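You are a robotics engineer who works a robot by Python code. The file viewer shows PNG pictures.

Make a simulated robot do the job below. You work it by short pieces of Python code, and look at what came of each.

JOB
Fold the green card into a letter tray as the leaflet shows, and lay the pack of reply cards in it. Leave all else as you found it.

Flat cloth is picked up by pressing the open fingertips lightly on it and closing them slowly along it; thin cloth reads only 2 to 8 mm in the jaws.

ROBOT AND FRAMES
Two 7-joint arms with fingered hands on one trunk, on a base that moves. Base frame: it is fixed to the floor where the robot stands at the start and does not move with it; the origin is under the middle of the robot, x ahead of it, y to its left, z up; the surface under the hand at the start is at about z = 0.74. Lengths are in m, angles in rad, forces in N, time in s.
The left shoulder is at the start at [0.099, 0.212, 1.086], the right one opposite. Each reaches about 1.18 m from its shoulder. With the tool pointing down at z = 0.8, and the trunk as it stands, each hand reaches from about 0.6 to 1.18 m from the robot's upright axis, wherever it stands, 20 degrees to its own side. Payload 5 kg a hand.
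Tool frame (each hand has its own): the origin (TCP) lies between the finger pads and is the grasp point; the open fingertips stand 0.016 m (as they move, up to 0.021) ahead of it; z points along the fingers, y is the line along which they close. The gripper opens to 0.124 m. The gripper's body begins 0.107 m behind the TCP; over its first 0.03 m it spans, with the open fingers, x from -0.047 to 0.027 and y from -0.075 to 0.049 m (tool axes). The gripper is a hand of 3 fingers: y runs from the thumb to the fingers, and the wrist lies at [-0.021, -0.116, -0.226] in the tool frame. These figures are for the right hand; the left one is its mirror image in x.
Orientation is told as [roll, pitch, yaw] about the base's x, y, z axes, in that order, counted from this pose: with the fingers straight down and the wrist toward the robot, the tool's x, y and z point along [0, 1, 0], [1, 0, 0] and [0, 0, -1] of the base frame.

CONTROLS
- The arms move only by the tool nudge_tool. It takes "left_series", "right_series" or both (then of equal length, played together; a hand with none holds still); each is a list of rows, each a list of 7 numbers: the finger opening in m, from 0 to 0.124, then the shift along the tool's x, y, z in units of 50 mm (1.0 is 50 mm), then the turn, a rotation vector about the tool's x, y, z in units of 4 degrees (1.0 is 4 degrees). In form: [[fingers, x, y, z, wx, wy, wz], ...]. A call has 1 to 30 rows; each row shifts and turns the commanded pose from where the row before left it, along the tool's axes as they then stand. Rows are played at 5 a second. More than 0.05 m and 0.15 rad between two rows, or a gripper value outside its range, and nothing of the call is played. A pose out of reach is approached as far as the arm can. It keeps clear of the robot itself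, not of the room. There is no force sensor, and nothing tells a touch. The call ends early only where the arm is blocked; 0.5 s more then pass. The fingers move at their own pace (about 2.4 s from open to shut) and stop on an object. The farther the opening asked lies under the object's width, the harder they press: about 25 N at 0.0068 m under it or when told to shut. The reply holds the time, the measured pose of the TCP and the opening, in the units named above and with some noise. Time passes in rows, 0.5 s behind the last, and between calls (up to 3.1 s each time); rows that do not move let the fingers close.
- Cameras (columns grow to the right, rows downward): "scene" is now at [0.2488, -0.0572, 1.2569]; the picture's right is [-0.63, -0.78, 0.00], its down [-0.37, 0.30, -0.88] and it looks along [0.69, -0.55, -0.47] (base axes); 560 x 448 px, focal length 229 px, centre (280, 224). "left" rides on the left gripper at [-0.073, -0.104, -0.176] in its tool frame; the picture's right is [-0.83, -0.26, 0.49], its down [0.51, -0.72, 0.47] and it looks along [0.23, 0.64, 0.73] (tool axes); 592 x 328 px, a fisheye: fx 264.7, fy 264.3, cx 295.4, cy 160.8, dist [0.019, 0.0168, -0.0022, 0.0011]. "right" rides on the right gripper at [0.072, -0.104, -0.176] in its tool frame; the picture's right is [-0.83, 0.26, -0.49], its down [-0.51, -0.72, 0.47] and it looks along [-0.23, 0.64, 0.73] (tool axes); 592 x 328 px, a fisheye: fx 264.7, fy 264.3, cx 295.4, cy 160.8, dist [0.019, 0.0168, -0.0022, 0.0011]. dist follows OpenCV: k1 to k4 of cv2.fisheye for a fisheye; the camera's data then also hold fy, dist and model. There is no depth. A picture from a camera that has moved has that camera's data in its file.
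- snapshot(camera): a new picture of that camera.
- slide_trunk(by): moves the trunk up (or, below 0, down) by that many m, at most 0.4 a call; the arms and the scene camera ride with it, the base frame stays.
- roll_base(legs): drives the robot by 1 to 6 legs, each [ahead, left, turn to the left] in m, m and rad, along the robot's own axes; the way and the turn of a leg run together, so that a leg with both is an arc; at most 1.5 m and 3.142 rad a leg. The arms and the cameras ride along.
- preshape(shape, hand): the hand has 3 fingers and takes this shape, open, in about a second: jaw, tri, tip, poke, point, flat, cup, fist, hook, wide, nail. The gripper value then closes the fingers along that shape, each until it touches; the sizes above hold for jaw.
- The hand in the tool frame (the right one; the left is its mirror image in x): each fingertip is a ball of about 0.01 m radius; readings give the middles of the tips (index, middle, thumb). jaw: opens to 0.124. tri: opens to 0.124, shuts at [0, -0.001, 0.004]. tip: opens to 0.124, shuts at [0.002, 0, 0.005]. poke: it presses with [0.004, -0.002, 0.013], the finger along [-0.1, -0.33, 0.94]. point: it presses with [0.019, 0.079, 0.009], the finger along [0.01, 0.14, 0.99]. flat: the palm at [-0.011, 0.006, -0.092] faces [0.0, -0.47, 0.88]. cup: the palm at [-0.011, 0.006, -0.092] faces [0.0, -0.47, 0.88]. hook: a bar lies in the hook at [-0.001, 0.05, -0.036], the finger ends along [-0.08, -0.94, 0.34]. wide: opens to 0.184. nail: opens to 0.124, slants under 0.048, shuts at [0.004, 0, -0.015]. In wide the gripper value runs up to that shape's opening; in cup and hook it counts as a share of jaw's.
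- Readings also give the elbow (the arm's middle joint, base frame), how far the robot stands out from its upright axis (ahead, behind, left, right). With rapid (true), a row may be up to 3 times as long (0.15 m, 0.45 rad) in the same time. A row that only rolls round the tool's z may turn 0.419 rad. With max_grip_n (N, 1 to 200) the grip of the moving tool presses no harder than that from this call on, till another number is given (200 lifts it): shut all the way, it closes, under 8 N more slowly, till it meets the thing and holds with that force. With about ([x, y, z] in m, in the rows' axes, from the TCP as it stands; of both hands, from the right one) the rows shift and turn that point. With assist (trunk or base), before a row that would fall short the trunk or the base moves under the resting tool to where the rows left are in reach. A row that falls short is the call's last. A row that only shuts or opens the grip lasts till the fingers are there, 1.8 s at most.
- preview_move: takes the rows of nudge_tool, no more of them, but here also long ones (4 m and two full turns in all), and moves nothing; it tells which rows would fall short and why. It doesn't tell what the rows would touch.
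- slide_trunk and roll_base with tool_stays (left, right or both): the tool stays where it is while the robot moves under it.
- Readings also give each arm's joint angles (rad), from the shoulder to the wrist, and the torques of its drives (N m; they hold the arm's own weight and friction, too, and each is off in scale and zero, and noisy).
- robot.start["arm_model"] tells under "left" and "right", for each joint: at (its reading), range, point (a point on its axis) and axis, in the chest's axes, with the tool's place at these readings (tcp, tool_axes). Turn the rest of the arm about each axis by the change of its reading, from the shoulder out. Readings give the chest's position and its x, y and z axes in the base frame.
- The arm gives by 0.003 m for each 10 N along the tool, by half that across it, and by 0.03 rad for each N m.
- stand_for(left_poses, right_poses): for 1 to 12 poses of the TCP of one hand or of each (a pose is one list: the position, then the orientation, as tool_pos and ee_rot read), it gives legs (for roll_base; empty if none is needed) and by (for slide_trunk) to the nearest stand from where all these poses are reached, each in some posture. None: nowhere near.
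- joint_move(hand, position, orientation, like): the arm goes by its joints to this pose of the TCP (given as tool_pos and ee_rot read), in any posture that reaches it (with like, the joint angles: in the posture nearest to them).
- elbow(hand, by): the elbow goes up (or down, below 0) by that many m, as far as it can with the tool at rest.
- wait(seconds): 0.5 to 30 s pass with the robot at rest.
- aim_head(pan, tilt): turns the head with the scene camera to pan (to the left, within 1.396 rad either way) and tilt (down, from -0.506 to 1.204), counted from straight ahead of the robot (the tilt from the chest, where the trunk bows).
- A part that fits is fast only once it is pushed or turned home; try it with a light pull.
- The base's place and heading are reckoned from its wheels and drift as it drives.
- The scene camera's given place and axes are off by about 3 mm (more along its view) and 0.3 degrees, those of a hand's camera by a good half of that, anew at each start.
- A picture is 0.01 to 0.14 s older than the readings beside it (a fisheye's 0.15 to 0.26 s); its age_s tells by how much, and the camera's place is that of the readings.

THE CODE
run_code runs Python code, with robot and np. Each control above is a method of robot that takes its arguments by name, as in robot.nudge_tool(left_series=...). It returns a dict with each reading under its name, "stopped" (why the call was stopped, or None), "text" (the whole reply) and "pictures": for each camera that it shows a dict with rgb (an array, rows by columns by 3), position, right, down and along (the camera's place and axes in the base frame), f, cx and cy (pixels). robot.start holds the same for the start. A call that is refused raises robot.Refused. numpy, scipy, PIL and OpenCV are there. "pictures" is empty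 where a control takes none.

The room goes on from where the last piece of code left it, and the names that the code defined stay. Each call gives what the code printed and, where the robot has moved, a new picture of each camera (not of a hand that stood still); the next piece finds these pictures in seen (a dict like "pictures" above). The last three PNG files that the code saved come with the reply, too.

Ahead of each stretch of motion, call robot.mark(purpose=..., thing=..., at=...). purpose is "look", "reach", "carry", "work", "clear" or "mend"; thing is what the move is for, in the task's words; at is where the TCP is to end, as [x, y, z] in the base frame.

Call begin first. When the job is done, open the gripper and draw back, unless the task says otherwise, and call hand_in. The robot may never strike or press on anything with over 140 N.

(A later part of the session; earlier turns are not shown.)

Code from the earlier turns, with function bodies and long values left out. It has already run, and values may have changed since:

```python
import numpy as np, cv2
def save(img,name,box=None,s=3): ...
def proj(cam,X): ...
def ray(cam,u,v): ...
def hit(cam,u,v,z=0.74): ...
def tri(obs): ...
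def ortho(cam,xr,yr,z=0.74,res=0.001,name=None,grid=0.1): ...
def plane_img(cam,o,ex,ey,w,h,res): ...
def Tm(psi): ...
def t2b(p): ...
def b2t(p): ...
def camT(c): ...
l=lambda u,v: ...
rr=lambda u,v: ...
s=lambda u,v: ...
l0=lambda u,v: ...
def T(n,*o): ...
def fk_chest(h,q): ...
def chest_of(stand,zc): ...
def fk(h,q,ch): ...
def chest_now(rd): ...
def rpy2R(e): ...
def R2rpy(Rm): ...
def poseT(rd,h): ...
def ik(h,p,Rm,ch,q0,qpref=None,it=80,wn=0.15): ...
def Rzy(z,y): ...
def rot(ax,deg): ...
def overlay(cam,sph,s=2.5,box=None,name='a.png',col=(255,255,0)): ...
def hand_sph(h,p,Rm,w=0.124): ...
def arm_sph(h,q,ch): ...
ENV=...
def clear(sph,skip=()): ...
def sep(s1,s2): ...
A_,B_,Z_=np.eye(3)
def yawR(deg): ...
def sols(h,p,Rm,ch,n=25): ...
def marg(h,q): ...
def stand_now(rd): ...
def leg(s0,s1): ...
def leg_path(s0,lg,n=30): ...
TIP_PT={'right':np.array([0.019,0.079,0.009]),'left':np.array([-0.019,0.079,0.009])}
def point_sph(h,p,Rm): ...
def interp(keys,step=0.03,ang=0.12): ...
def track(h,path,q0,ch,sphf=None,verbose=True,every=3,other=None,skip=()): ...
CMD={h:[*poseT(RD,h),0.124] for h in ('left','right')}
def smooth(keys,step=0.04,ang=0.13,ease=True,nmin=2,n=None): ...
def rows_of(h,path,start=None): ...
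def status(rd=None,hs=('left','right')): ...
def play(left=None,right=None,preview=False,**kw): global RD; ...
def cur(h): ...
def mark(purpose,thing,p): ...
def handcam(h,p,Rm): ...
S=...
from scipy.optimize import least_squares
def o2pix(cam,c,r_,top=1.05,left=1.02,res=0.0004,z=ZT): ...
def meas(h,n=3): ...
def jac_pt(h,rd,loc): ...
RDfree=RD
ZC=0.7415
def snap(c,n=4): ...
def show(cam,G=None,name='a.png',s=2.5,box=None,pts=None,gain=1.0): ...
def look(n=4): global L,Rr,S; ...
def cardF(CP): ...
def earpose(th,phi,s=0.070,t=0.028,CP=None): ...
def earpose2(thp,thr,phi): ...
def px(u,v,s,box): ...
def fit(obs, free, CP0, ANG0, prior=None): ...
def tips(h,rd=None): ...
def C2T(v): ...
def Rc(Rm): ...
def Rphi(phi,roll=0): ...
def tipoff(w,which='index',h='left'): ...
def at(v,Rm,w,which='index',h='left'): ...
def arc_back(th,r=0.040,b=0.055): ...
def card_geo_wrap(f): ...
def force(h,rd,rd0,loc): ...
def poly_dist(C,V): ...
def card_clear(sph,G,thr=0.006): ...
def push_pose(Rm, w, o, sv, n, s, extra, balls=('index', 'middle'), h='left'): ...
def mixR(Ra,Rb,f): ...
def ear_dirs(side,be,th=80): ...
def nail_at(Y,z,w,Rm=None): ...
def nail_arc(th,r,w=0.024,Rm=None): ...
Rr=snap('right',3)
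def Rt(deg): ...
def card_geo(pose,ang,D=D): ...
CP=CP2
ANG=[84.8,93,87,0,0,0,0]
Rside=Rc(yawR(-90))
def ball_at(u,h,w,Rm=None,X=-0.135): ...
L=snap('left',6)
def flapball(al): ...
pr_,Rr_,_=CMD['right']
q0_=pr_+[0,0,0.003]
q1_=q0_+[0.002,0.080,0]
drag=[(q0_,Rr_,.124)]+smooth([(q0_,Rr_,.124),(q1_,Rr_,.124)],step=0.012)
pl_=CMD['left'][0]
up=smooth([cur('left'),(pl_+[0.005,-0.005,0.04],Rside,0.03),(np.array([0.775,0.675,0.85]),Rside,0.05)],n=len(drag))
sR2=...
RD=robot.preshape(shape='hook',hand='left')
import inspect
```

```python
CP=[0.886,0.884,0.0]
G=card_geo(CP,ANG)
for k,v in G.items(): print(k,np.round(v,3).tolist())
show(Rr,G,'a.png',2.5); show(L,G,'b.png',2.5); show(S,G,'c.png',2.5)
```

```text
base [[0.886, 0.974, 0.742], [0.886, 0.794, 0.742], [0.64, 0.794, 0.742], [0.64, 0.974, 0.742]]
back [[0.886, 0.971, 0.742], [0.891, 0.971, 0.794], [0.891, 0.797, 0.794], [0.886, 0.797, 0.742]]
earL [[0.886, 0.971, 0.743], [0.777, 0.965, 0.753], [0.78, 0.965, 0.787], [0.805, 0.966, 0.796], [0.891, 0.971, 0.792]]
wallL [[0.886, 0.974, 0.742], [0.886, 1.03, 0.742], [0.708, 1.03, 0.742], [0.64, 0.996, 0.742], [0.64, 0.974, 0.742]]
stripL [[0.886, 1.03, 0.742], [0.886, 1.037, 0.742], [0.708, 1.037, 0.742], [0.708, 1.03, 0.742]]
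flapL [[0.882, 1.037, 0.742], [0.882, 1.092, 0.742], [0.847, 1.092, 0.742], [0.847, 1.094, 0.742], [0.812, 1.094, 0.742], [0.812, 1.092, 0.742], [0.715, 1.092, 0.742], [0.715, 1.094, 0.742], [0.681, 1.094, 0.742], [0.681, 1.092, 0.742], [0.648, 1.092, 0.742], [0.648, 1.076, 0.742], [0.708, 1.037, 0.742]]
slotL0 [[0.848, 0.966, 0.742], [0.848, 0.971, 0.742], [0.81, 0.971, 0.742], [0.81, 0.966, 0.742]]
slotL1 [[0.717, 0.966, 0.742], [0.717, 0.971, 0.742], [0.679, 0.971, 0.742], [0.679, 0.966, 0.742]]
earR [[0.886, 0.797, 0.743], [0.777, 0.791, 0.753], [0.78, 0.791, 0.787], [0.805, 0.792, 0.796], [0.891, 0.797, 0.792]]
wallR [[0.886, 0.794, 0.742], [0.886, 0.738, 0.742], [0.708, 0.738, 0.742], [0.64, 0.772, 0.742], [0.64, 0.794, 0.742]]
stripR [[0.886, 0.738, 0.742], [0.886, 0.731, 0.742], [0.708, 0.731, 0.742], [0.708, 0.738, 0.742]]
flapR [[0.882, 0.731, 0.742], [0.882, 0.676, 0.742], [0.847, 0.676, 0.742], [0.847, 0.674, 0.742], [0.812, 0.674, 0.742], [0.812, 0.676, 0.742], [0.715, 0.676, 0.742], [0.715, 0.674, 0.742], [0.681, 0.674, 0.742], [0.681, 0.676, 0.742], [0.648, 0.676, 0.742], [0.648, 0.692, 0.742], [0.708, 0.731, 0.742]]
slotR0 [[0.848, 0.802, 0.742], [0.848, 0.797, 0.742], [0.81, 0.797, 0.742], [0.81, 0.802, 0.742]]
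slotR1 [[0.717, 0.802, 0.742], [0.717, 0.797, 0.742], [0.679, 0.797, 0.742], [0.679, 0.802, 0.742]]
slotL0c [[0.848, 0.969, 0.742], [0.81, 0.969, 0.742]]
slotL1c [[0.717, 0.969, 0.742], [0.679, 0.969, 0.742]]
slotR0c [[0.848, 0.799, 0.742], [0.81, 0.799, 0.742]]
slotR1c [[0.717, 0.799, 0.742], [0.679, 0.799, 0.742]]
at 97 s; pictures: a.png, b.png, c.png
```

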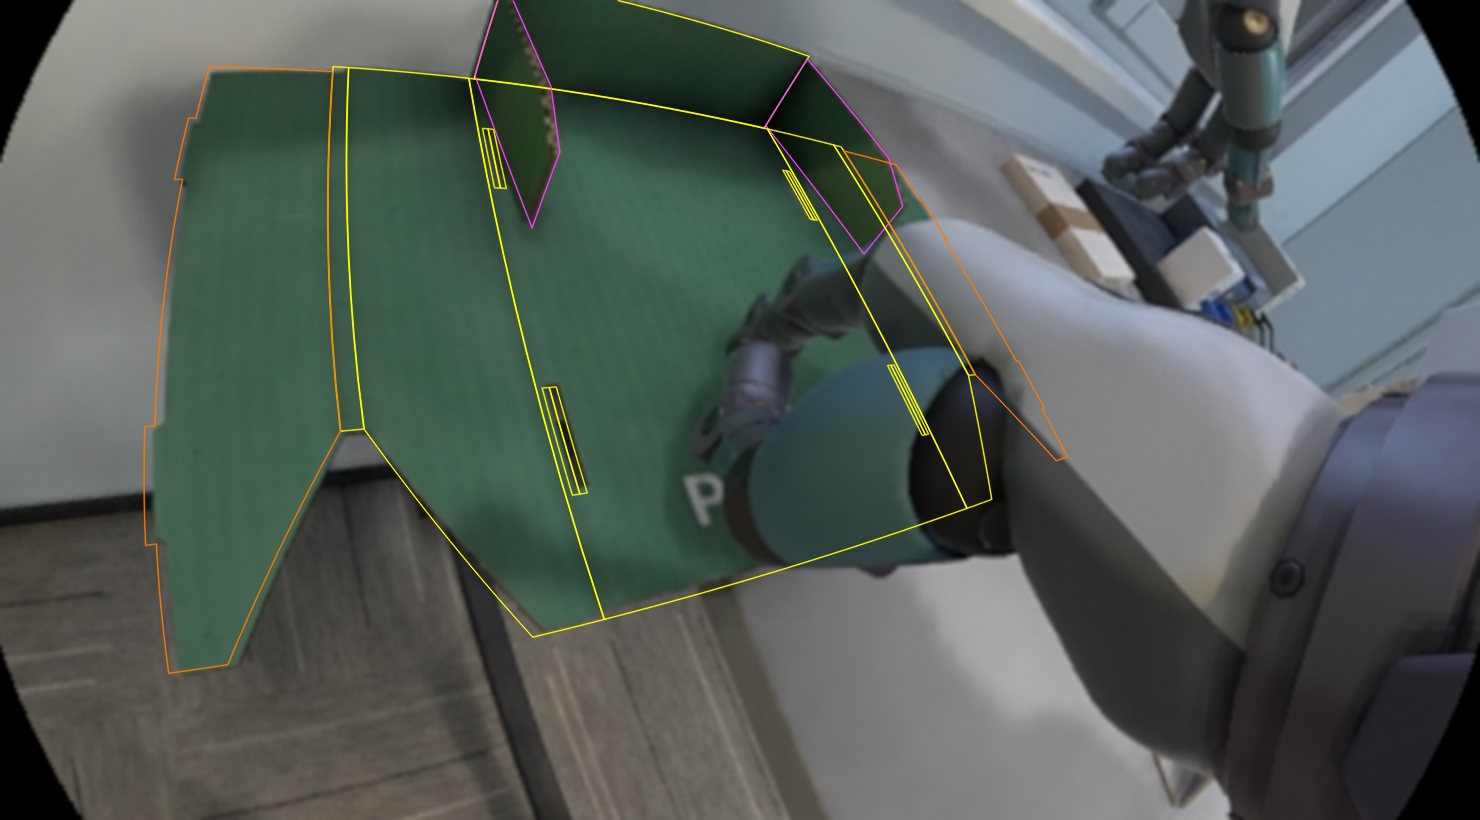

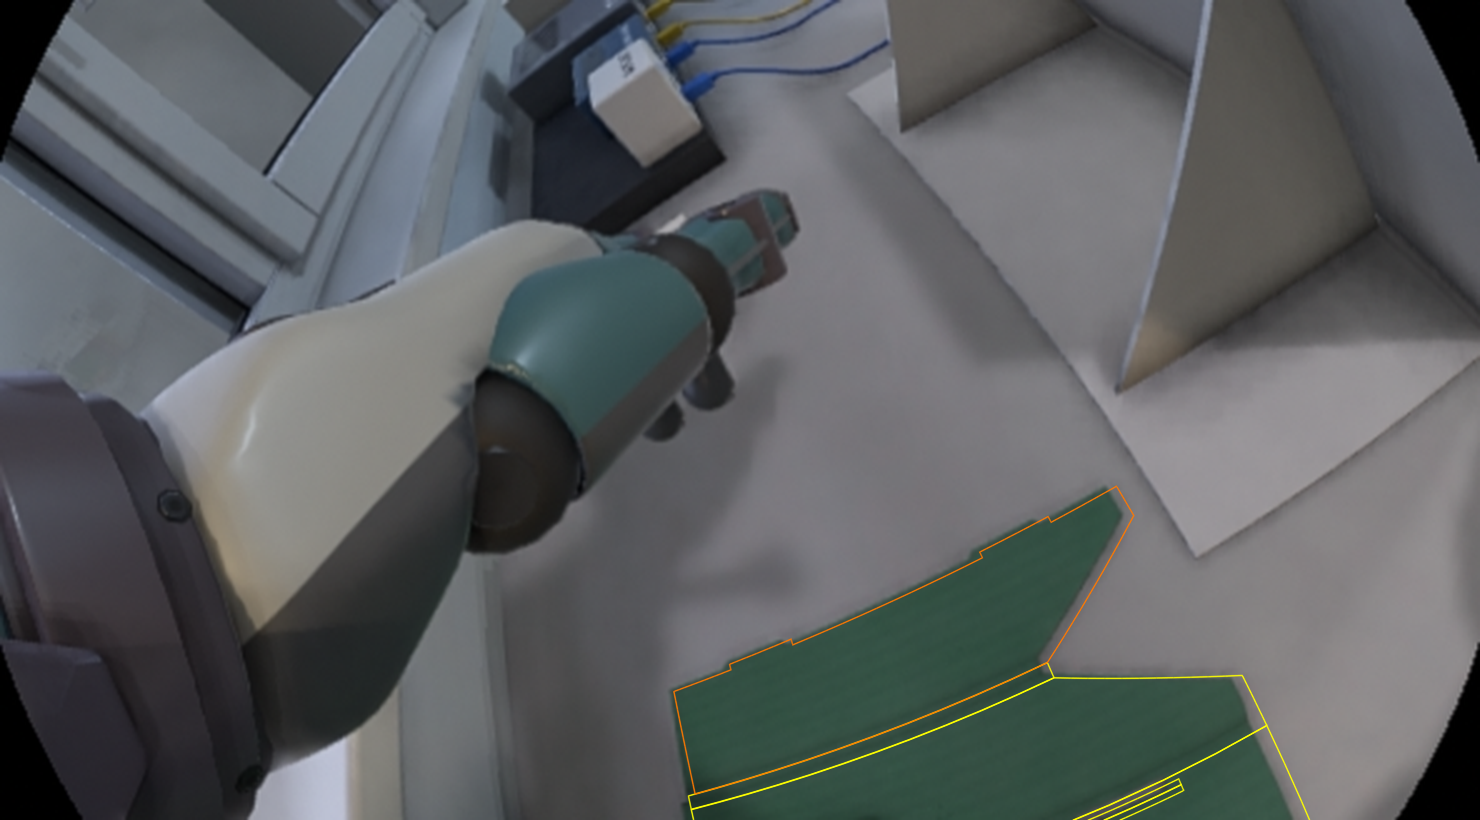

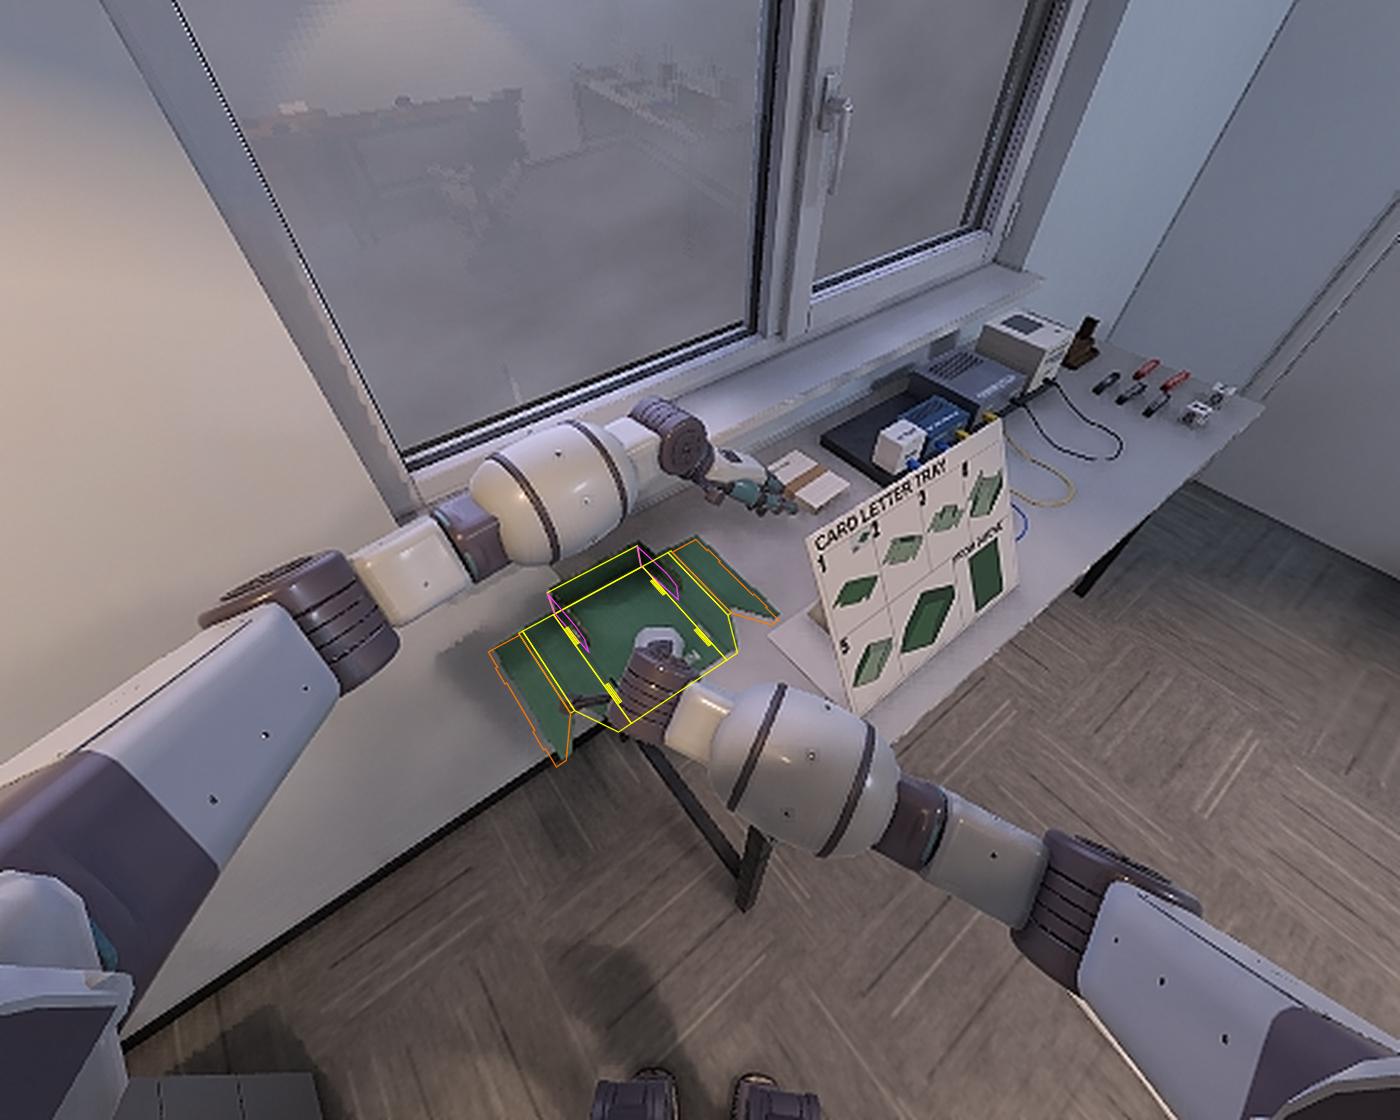

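```python
CP=[0.887,0.8835,0.0]
G=card_geo(CP,ANG)
Rh=CMD['right'][1].copy(); Rside=CMD['left'][1].copy()
TP=np.array(TIP_PT['right']); print(TP)
def rpress(X,Y,z,Rm=None):
    Rm=Rh if Rm is None else Rm
    p=C2T([X,Y,0])-Rm@TP; p[2]=z; return (p,Rm,0.124)
HK=np.array([0.0015,0.0465,-0.015])
def hook_sph(h,p,Rm):
    loc=[([0.021,-0.116,-0.226],0.055),([0.021,-0.083,-0.182],0.038),([0.012,-0.045,-0.145],0.035),([0.006,-0.01,-0.118],0.03),([-0.078,-0.116,-0.19],0.024),([-0.04,-0.1,-0.18],0.014)]
    for tip in ([-0.011,0.045,-0.017],[0.014,0.048,-0.013]):
        tip=np.array(tip); k2=tip+np.array([0,0.033,-0.012]); k1=np.array([tip[0],0.075,-0.06]); k0=np.array([tip[0],0.028,-0.095])
        for a_,b_ in ((tip,k2),(k2,k1),(k1,k0)):
            for f in np.linspace(0,1,4): loc.append((a_+(b_-a_)*f,0.011))
    for f in np.linspace(0,1,6): loc.append((np.array([-0.008,-0.025,-0.1])*(1-f)+f*np.array([-0.062,0.060,-0.052]),0.021-0.011*f))
    return [(p+Rm@np.array(c),rad) for c,rad in loc]
def hk(a,b,z,Rm=None):
    Rm=Rside if Rm is None else Rm
    return (np.array([a,b,z])-Rm@HK,Rm,0.124)
ch=chest_now(RD); ql=np.array(RD['left_joint angles']); qr=np.array(RD['right_joint angles'])
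p0=cur('right')
k1=(p0[0]+[0,0,0.016],Rh,0.124); k2=rpress(-0.165,0.076,0.760); k3=rpress(-0.165,0.076,0.745)
pr=smooth([p0,k1,k2,k3],step=0.02)
pl=smooth([cur('left'),hk(0.765,0.645,0.80),hk(0.765,0.648,0.759)],n=len(pr))
qrs=track('right',pr,qr,ch,sphf=point_sph,skip=('table',))
oth=arm_sph('right',qrs[-1],ch)+point_sph('right',*pr[-1][:2])
qls=track('left',pl,ql,ch,sphf=hook_sph,other=oth,skip=('table',))
print(card_clear(point_sph('right',*k3[:2]),G,0.03)); print(card_clear(hook_sph('left',*pl[-1][:2]),G,0.03))
# later arc
arc=[]
for th in range(15,101,10):
    t=np.radians(th); s=0.098
    arc.append(hk(0.765,0.794-s*np.cos(t)-0.0107*np.sin(t),0.742+s*np.sin(t)-0.0107*np.cos(t)))
hold=rpress(-0.222,-0.008,0.74); q_,e=ik('right',hold[0],Rh,ch,qr); print(e,q_)
oth=arm_sph('right',q_,ch)+point_sph('right',*hold[:2])
track('left',arc,qls[-1],ch,sphf=hook_sph,other=oth,skip=('table',),every=1);
print(ENV)
```

```text
[0.019 0.079 0.009]
0 [0.65  0.922 0.749] [ 0.65  0.32 -1.15  1.8  -0.05 -1.44  1.19] e0.000 m0.57 leg 0.135 el [0.15 0.79 0.95] 
3 [0.65  0.958 0.76 ] [ 0.64  0.27 -1.18  1.82 -0.08 -1.5   1.2 ] e0.000 m0.51 leg 0.140 el [0.16 0.81 0.95] 
6 [0.649 0.996 0.751] [ 0.62  0.23 -1.21  1.81 -0.13 -1.52  1.23] e0.000 m0.49 leg 0.138 el [0.17 0.83 0.94] 
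7 [0.649 0.996 0.745] [ 0.61  0.23 -1.22  1.79 -0.13 -1.51  1.23] e0.000 m0.50 leg 0.134 el [0.16 0.83 0.94] 
0 [0.773 0.677 0.844] [ 1.12  0.4  -1.14  1.29  1.02 -0.89 -0.08] e0.000 m0.80 leaf 0.096 el [0.71 1.23 1.11] sep 0.129
3 [0.762 0.689 0.799] [ 1.07  0.4  -1.16  1.27  0.99 -0.83 -0.08] e0.000 m0.80 leaf 0.095 el [0.7  1.24 1.09] sep 0.105
6 [0.761 0.694 0.75 ] [ 1.03  0.38 -1.17  1.2   1.   -0.76 -0.13] e0.000 m0.78 leaf 0.089 el [0.69 1.23 1.07] sep 0.077
7 [0.761 0.694 0.744] [ 1.03  0.37 -1.17  1.18  1.   -0.75 -0.14] e0.000 m0.77 leaf 0.087 el [0.69 1.23 1.07] sep 0.073
{'base': (-8, 18), 'wallL': (1, 18)}
{'flapR': (21, 18)}
1.6580734322368432e-05 [ 0.5877  0.4224 -1.1593  1.9063 -0.0702 -1.4257  1.209 ]
0 [0.761 0.743 0.742] [ 0.99  0.47 -1.17  1.31  0.98 -0.75 -0.11] e0.000 m0.87 leaf 0.094 el [0.7  1.28 1.07] sep 0.081
1 [0.761 0.747 0.759] [ 0.99  0.49 -1.16  1.35  0.98 -0.78 -0.09] e0.000 m0.89 leaf 0.099 el [0.7  1.29 1.07] sep 0.090
2 [0.761 0.754 0.774] [ 1.    0.52 -1.15  1.4   0.98 -0.8  -0.07] e0.000 m0.92 leaf 0.105 el [0.71 1.3  1.08] sep 0.098
3 [0.761 0.764 0.789] [ 1.    0.55 -1.15  1.45  0.98 -0.82 -0.05] e0.000 m0.95 leaf 0.112 el [0.71 1.31 1.08] sep 0.106
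4 [0.761 0.775 0.801] [ 1.    0.58 -1.14  1.49  0.98 -0.84 -0.03] e0.000 m0.98 leaf 0.121 el [0.72 1.33 1.09] sep 0.113
5 [0.761 0.789 0.811] [ 1.    0.61 -1.14  1.54  0.98 -0.85 -0.02] e0.000 m0.97 leaf 0.131 el [0.72 1.34 1.09] sep 0.116
6 [0.761 0.805 0.819] [ 0.99  0.65 -1.13  1.58  0.98 -0.86 -0.01] e0.000 m0.93 leaf 0.142 el [0.72 1.36 1.09] sep 0.120
7 [0.761 0.821 0.824] [ 0.98  0.68 -1.12  1.62  0.99 -0.86 -0.01] e0.000 m0.89 leaf 0.155 el [0.72 1.37 1.1 ] sep 0.118
8 [0.761 0.838 0.826] [ 0.97  0.72 -1.12  1.66  0.99 -0.85 -0.  ] e0.000 m0.85 leaf 0.160 el [0.73 1.39 1.1 ] sep 0.112
{'table': ([0.385, -1, 0.71], [1.03, 0.928, 0.74]), 'sill': ([0.974, -1, 0.84], [1.2, 1.162, 0.87]), 'wall': ([1.025, -1, 0], [1.3, 3, 0.87]), 'wall2': ([1.025, 1.12, 0], [1.3, 3, 3]), 'window': ([1.1, -1, 0], [1.3, 3, 3]), 'outlet': ([0.755, 0.21, 0.745], [0.84, 0.285, 0.83]), 'tray': ([0.745, -0.6, 0.745], [0.955, 0.295, 0.77]), 'drawers': ([0.3, 1.77, 0], [0.8, 2.3, 0.85]), 'leg': ([0.42, 0.85, 0], [0.47, 0.9, 0.745])}
at 97 s; pictures: none, as the robot has not moved
```

```python
mark('work','green card (tip it a little so the right side panel lifts)',pr[-1][0])
play(left=pl,right=pr)
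look(3)
print(tips('left'),tips('right'))
show(L,G,'a.png',2.5); show(Rr,G,'b.png',2.5); show(S,G,'c.png',5,(170,170,350,320))
```

```text
left p [0.7642 0.6939 0.7457] err mm [ 2.9 -0.4  1.7] rot deg [ 0.  -0.1 -0.2] w 0.0399 q [ 1.03  0.37 -1.17  1.18  1.   -0.76 -0.15] el [0.69 1.23 1.07] sill 0.17
right p [0.6499 0.9944 0.7451] err mm [ 0.6 -1.4  0.1] rot deg [-0.3 -0.2 -0.3] w 0.1187 q [ 0.62  0.23 -1.22  1.8  -0.13 -1.51  1.24] el [0.16 0.83 0.94] table 0.131
[[0.7544 0.6511 0.7653]
 [0.7815 0.6479 0.758 ]
 [0.7053 0.6314 0.798 ]] [[0.7221 0.9588 0.746 ]
 [0.6336 0.9894 0.8146]
 [0.6924 0.9882 0.7775]]
at 100 s; pictures: scene, right, left, a.png, b.png, c.png
```

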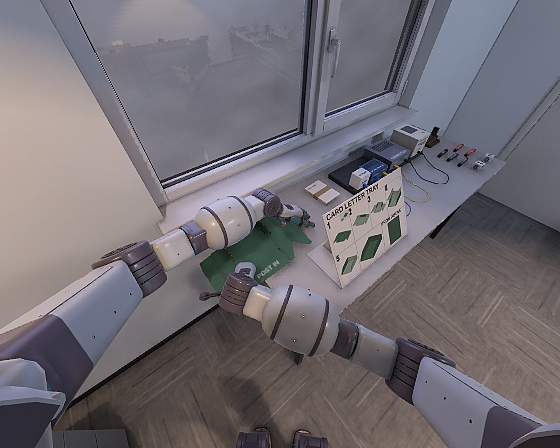

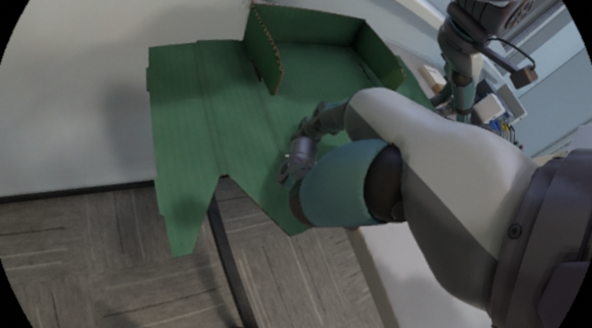

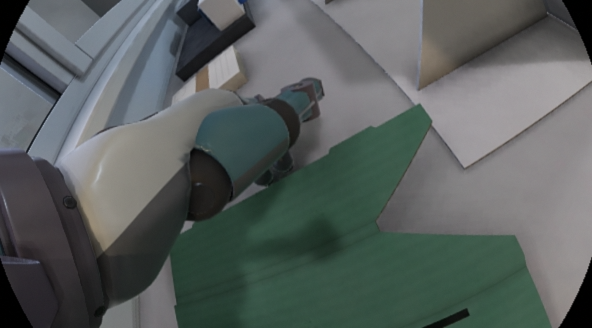

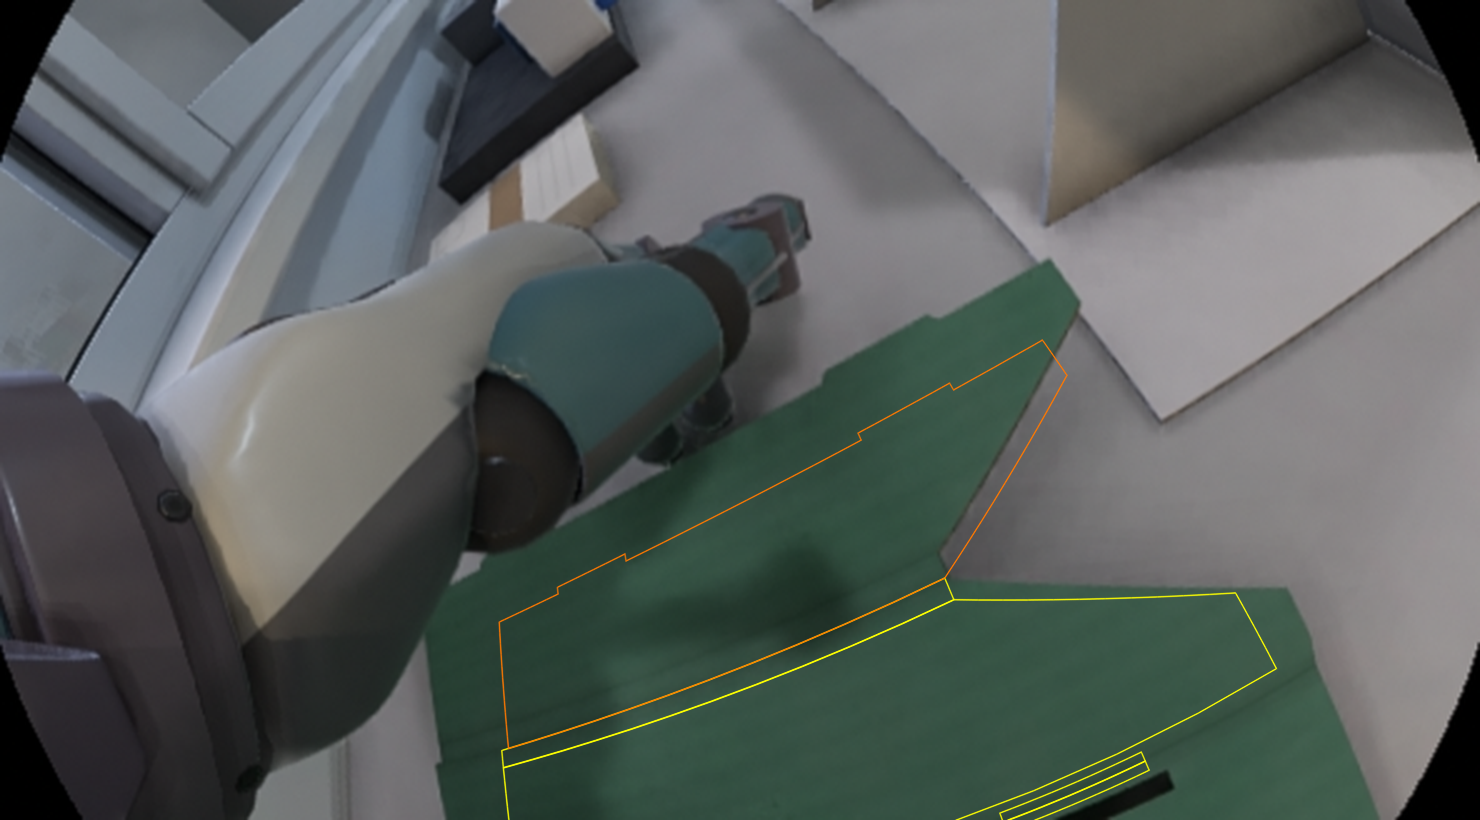

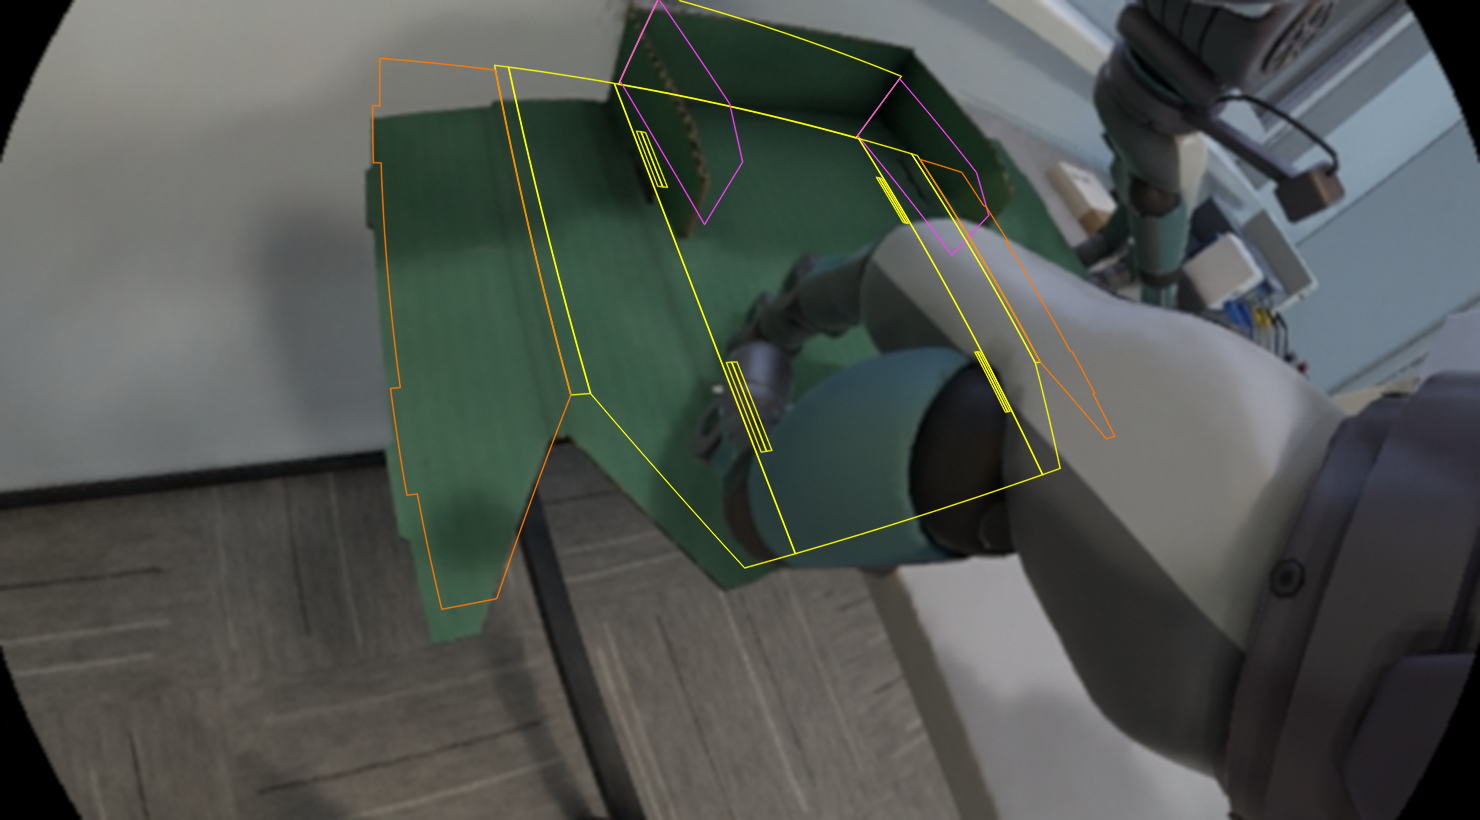

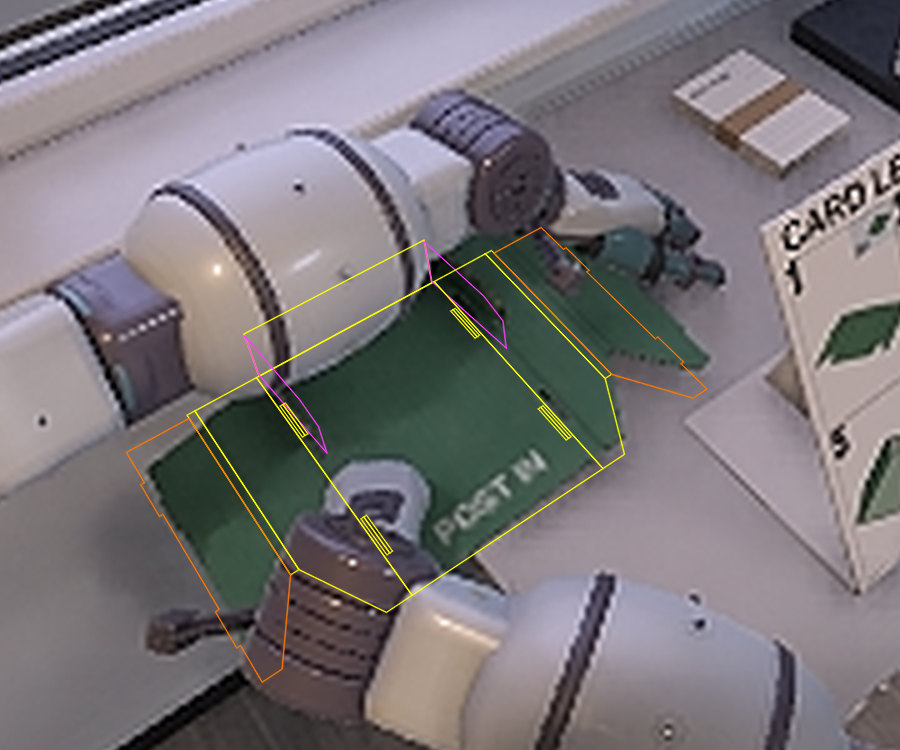

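```python
def tiltG(x):
    G0=card_geo(x[:3],ANG); Rm=rot(A_,-x[3]); o=np.array([0,0.926,0.74])
    return {k:(v-o)@Rm.T+o for k,v in G0.items()}
bx=(0,0)
obs=[(L,'flapR',10,px(1048,259,2.5,bx)),(L,'flapR',11,px(1081,302,2.5,bx)),(L,'flapR',12,px(939,553,2.5,bx)),(L,'wallR',3,px(1288,589,2.5,bx)),(L,'flapR',8,px(928,316,2.5,bx)),
     (Rr,'flapL',1,px(373,119,2.5,bx)),(Rr,'flapL',10,px(433,642,2.5,bx)),(Rr,'flapL',11,px(481,633,2.5,bx)),(Rr,'wallL',3,px(727,590,2.5,bx)),(Rr,'back',2,px(913,48,2.5,bx))]
def res(x): 
    G_=tiltG(x); return np.concatenate([proj(c,G_[k][i])-uv for c,k,i,uv in obs])
o=least_squares(res,[0.887,0.8835,0,9]); print(o.x,np.round(o.fun,1))
Gt=tiltG(o.x); print(np.round(Gt['flapR'][[1,5,6,10]],3))
show(L,Gt,'a.png',2.5,pts=tips('left')); show(Rr,Gt,'b.png',2.5)
```

```text
[ 0.8828  0.8869 -0.0575 10.4429] [-0.5 -0.3 -0.6  0.5 -0.6  2.3 -1.  -3.9  2.1 -2.1 -1.9 -1.1 -0.7  0.2 -0.5 -0.7 -1.8  0.5 -1.1 -0. ]
[[0.879 0.684 0.786]
 [0.809 0.684 0.786]
 [0.712 0.684 0.786]
 [0.645 0.684 0.786]]
at 100 s; pictures: a.png, b.png
```

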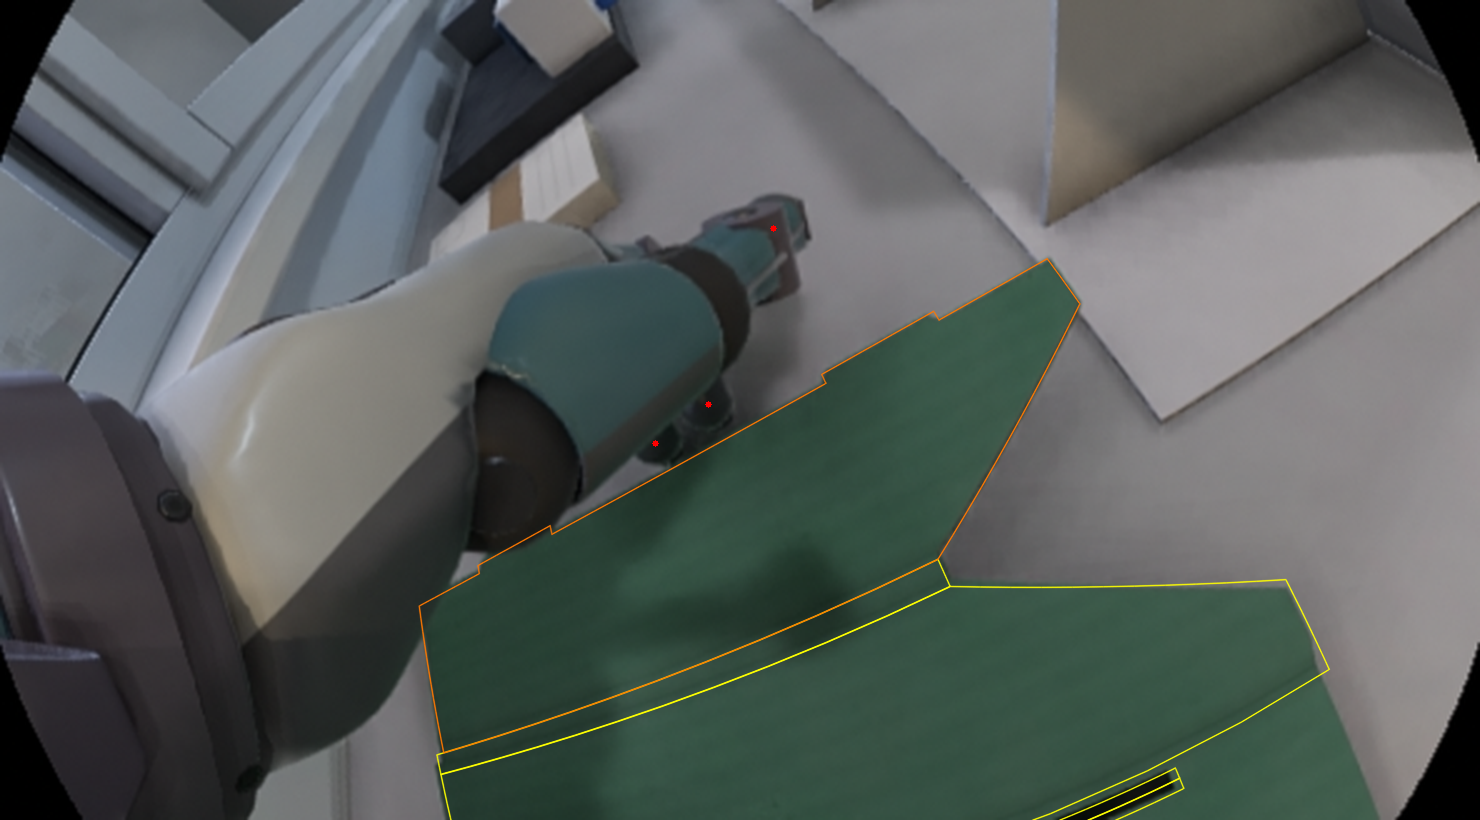

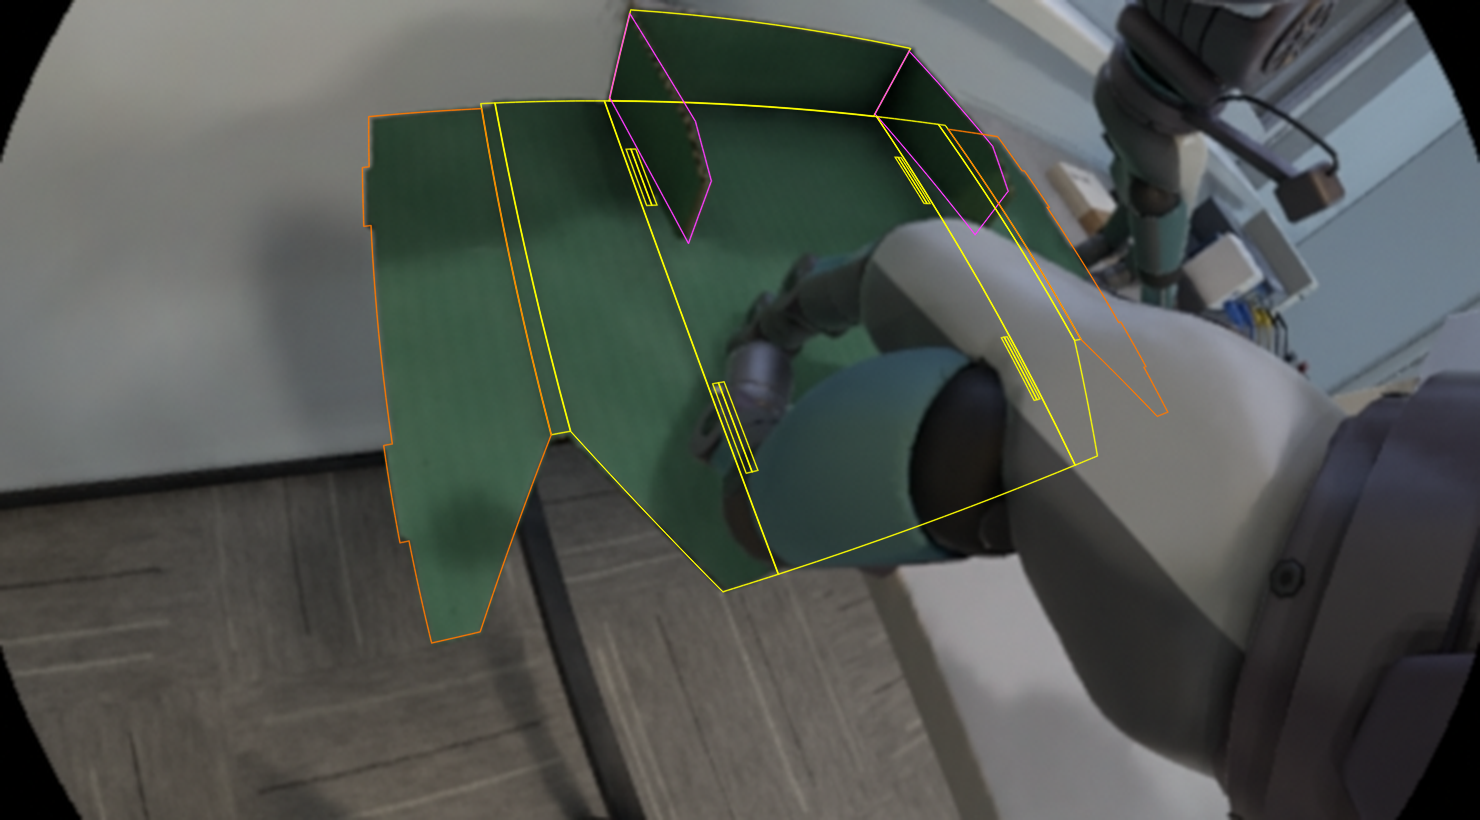

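```python
CP=[0.884,0.8855,0.0]; G=card_geo(CP,ANG)
pl=smooth([cur('left'),hk(0.763,0.680,0.7555),hk(0.763,0.709,0.7555)],step=0.025)
mark('reach','right side wall of the green card (hook under it)',pl[-1][0])
play(left=pl)
p0=cur('right')
pr=smooth([p0,(p0[0]+[0,0,0.012],Rh,0.124),rpress(-0.18,0.05,0.768),rpress(-0.218,-0.004,0.766),rpress(-0.220,-0.008,0.755)],step=0.025)+[rpress(-0.220,-0.008,z) for z in (0.748,0.743,0.739)]
mark('work','green card (hold its base down)',pr[-1][0])
play(right=pr)
look(3)
print(force('right',RD,RDfree,TIP_PT['right']))
print(tips('left'),tips('right'))
show(L,G,'a.png',2.5); show(Rr,G,'b.png',2.5); show(S,G,'c.png',5,(170,170,350,320))
```

```text
left p [0.7615 0.7524 0.7422] err mm [ 2.1 -3.   1.7] rot deg [ 0.  -0.1 -0.2] w 0.0399 q [ 0.98  0.5  -1.17  1.34  0.98 -0.75 -0.1 ] el [0.7  1.3  1.06] sill 0.167
right p [0.593  0.9144 0.7453] err mm [1.8 0.7 6.3] rot deg [-0.9 -2.2 -0.2] w 0.0 q [ 0.58  0.43 -1.17  1.92 -0.11 -1.42  1.23] el [0.09 0.78 0.95] table 0.136
[ 0.6909 -0.5766 12.5891]
[[0.752  0.7111 0.7603]
 [0.7787 0.7077 0.7531]
 [0.7017 0.6908 0.7928]] [[0.6664 0.8772 0.7498]
 [0.5744 0.9102 0.8142]
 [0.6344 0.9087 0.7792]]
at 104 s; pictures: scene, right, left, a.png, b.png, c.png
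```

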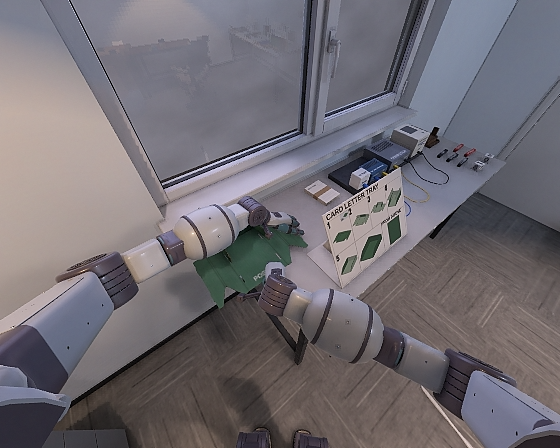

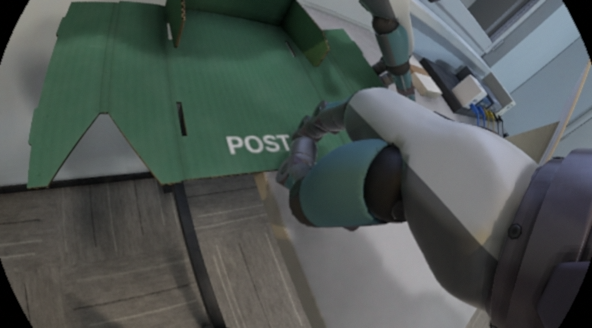

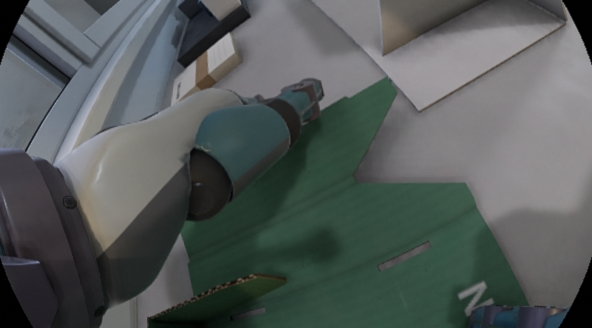

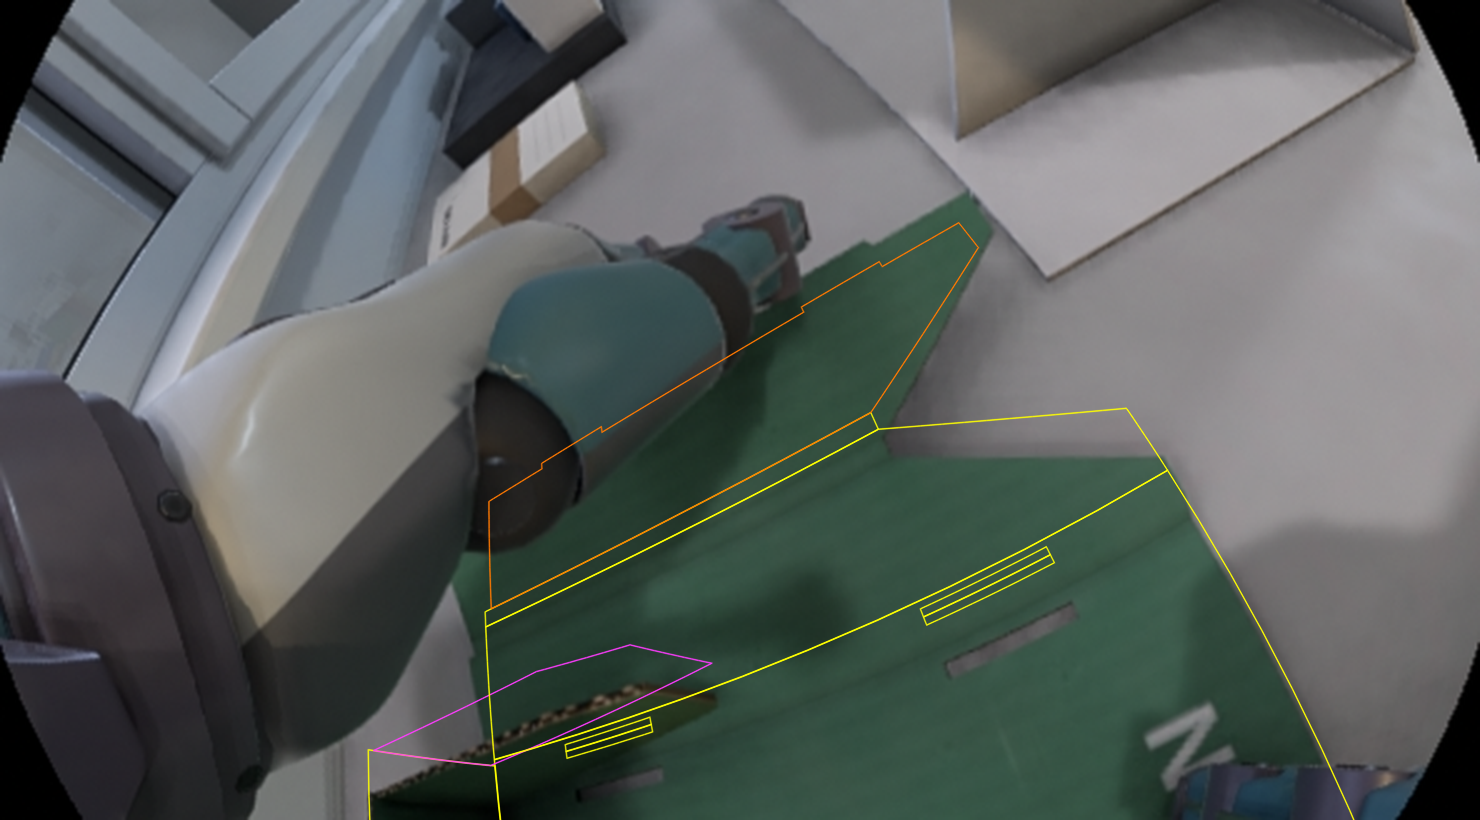

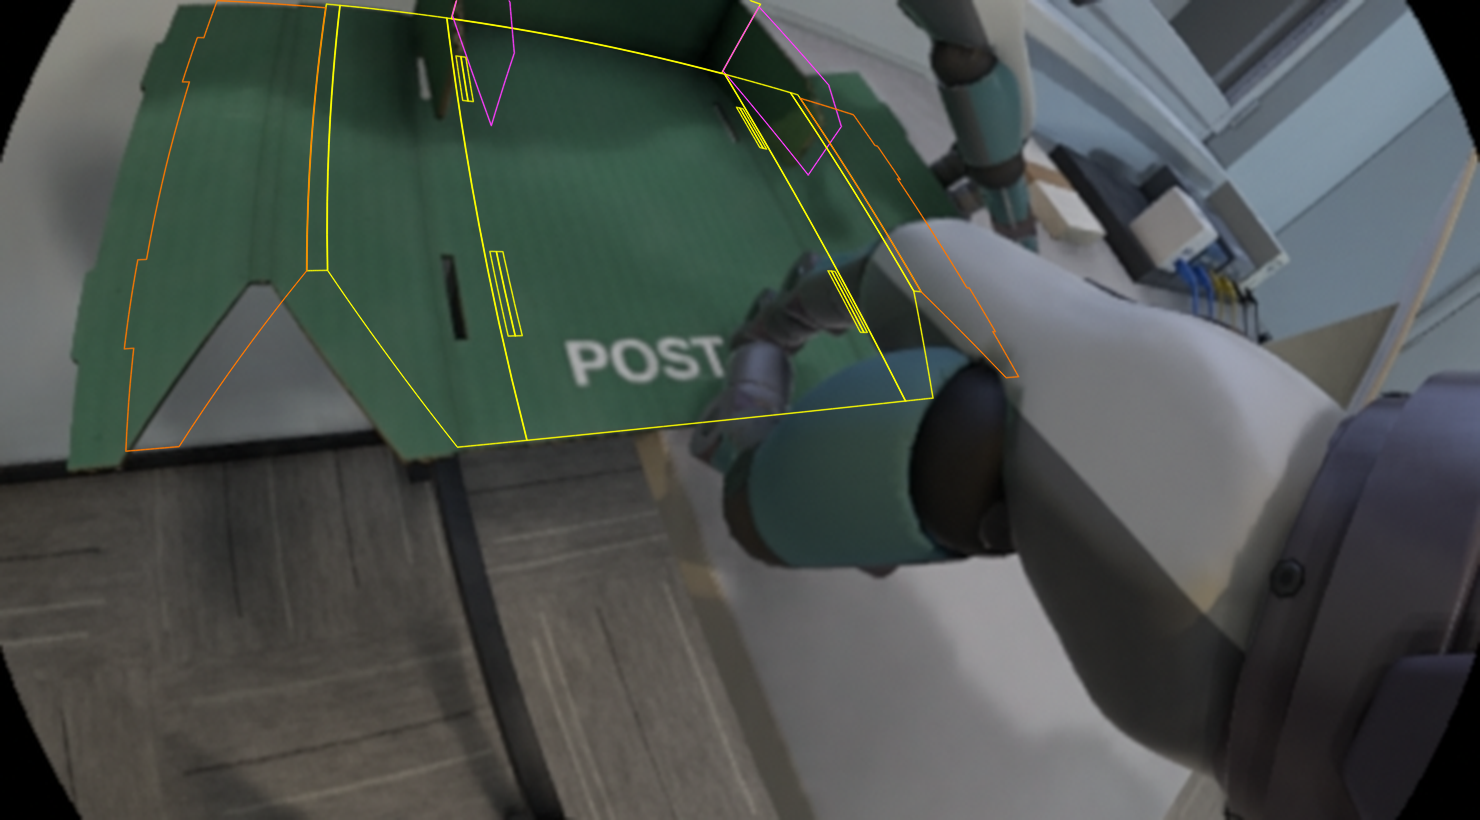

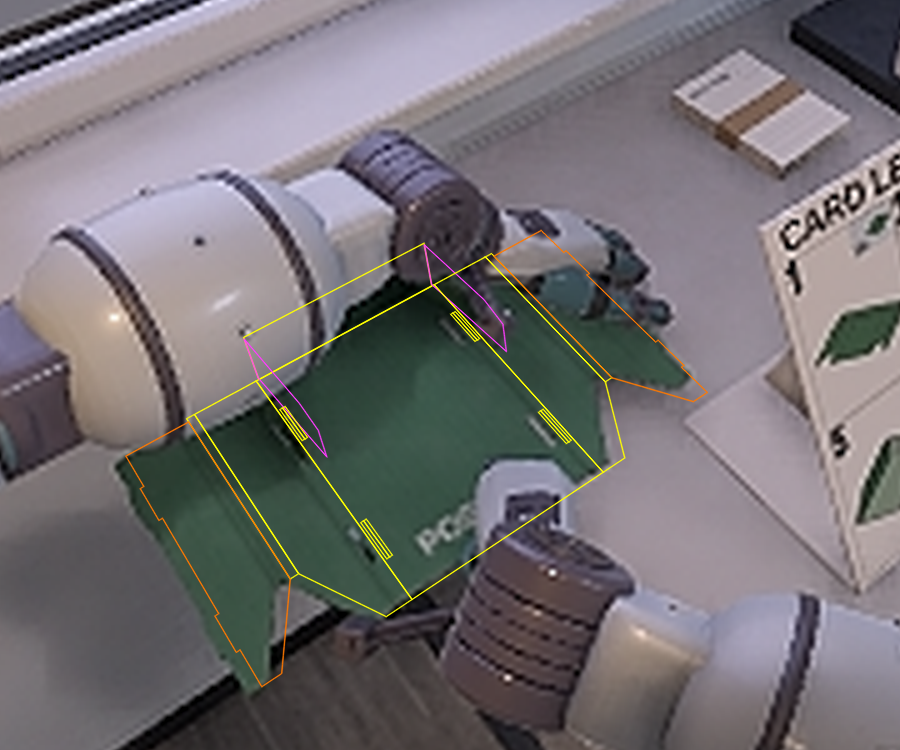

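```python
bx=(0,0); P=lambda u,v:px(u,v,2.5,bx)
obs=[(L,'slotR1c',0,P(947,671)),(L,'slotR1c',1,P(1076,610)),(L,'slotR0c',1,P(663,773)),(L,'slotR0c',0,P(577,797)),(L,'wallR',3,P(1155,458)),(L,'wallR',2,P(889,454)),(L,'flapR',10,P(968,192)),(L,'flapR',11,P(994,228)),(L,'flapR',8,P(866,241)),(L,'earR',1,P(716,700)),(L,'earR',3,P(640,688)),
 (Rr,'slotL1c',0,P(447,255)),(Rr,'slotL1c',1,P(461,339)),(Rr,'slotL0c',0,P(421,58)),(Rr,'slotL0c',1,P(426,98)),(Rr,'slotR0c',0,P(718,104)),(Rr,'slotR0c',1,P(741,141)),(Rr,'flapR',1,P(858,73)),(Rr,'earL',1,P(441,119))]
CP,ANG=fit(obs,[0,1,2,3,4,5,7,9],[0.884,0.903,0],[85,93,87,0,12,0,8])
G=card_geo(CP,ANG); print(np.round(G['flapR'][[1,5,6,10]],3))
show(L,G,'a.png',2.5,pts=tips('left')); show(Rr,G,'b.png',2.5,pts=tips('left'))
```

```text
pose [ 0.8848  0.9017 -0.4537] ang [96.1 93.1 80.3  0.  12.7  0.   7.1] res [ -0.9   1.7   0.9   1.4  -1.2   0.5  -2.1  -0.1   2.7  -2.2  -0.7   2.5  -1.    0.   -0.8   1.    1.6  -1.9  12.7  -5.2 -14.1   4.    0.8  -3.2   0.7  -2.3
   2.6  -3.    2.1  -1.2  -0.4  -0.7  -0.6   0.7   0.7   1.   -0.5  16.3]
[[0.879 0.699 0.774]
 [0.809 0.7   0.774]
 [0.712 0.7   0.774]
 [0.645 0.701 0.774]]
at 104 s; pictures: a.png, b.png
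```

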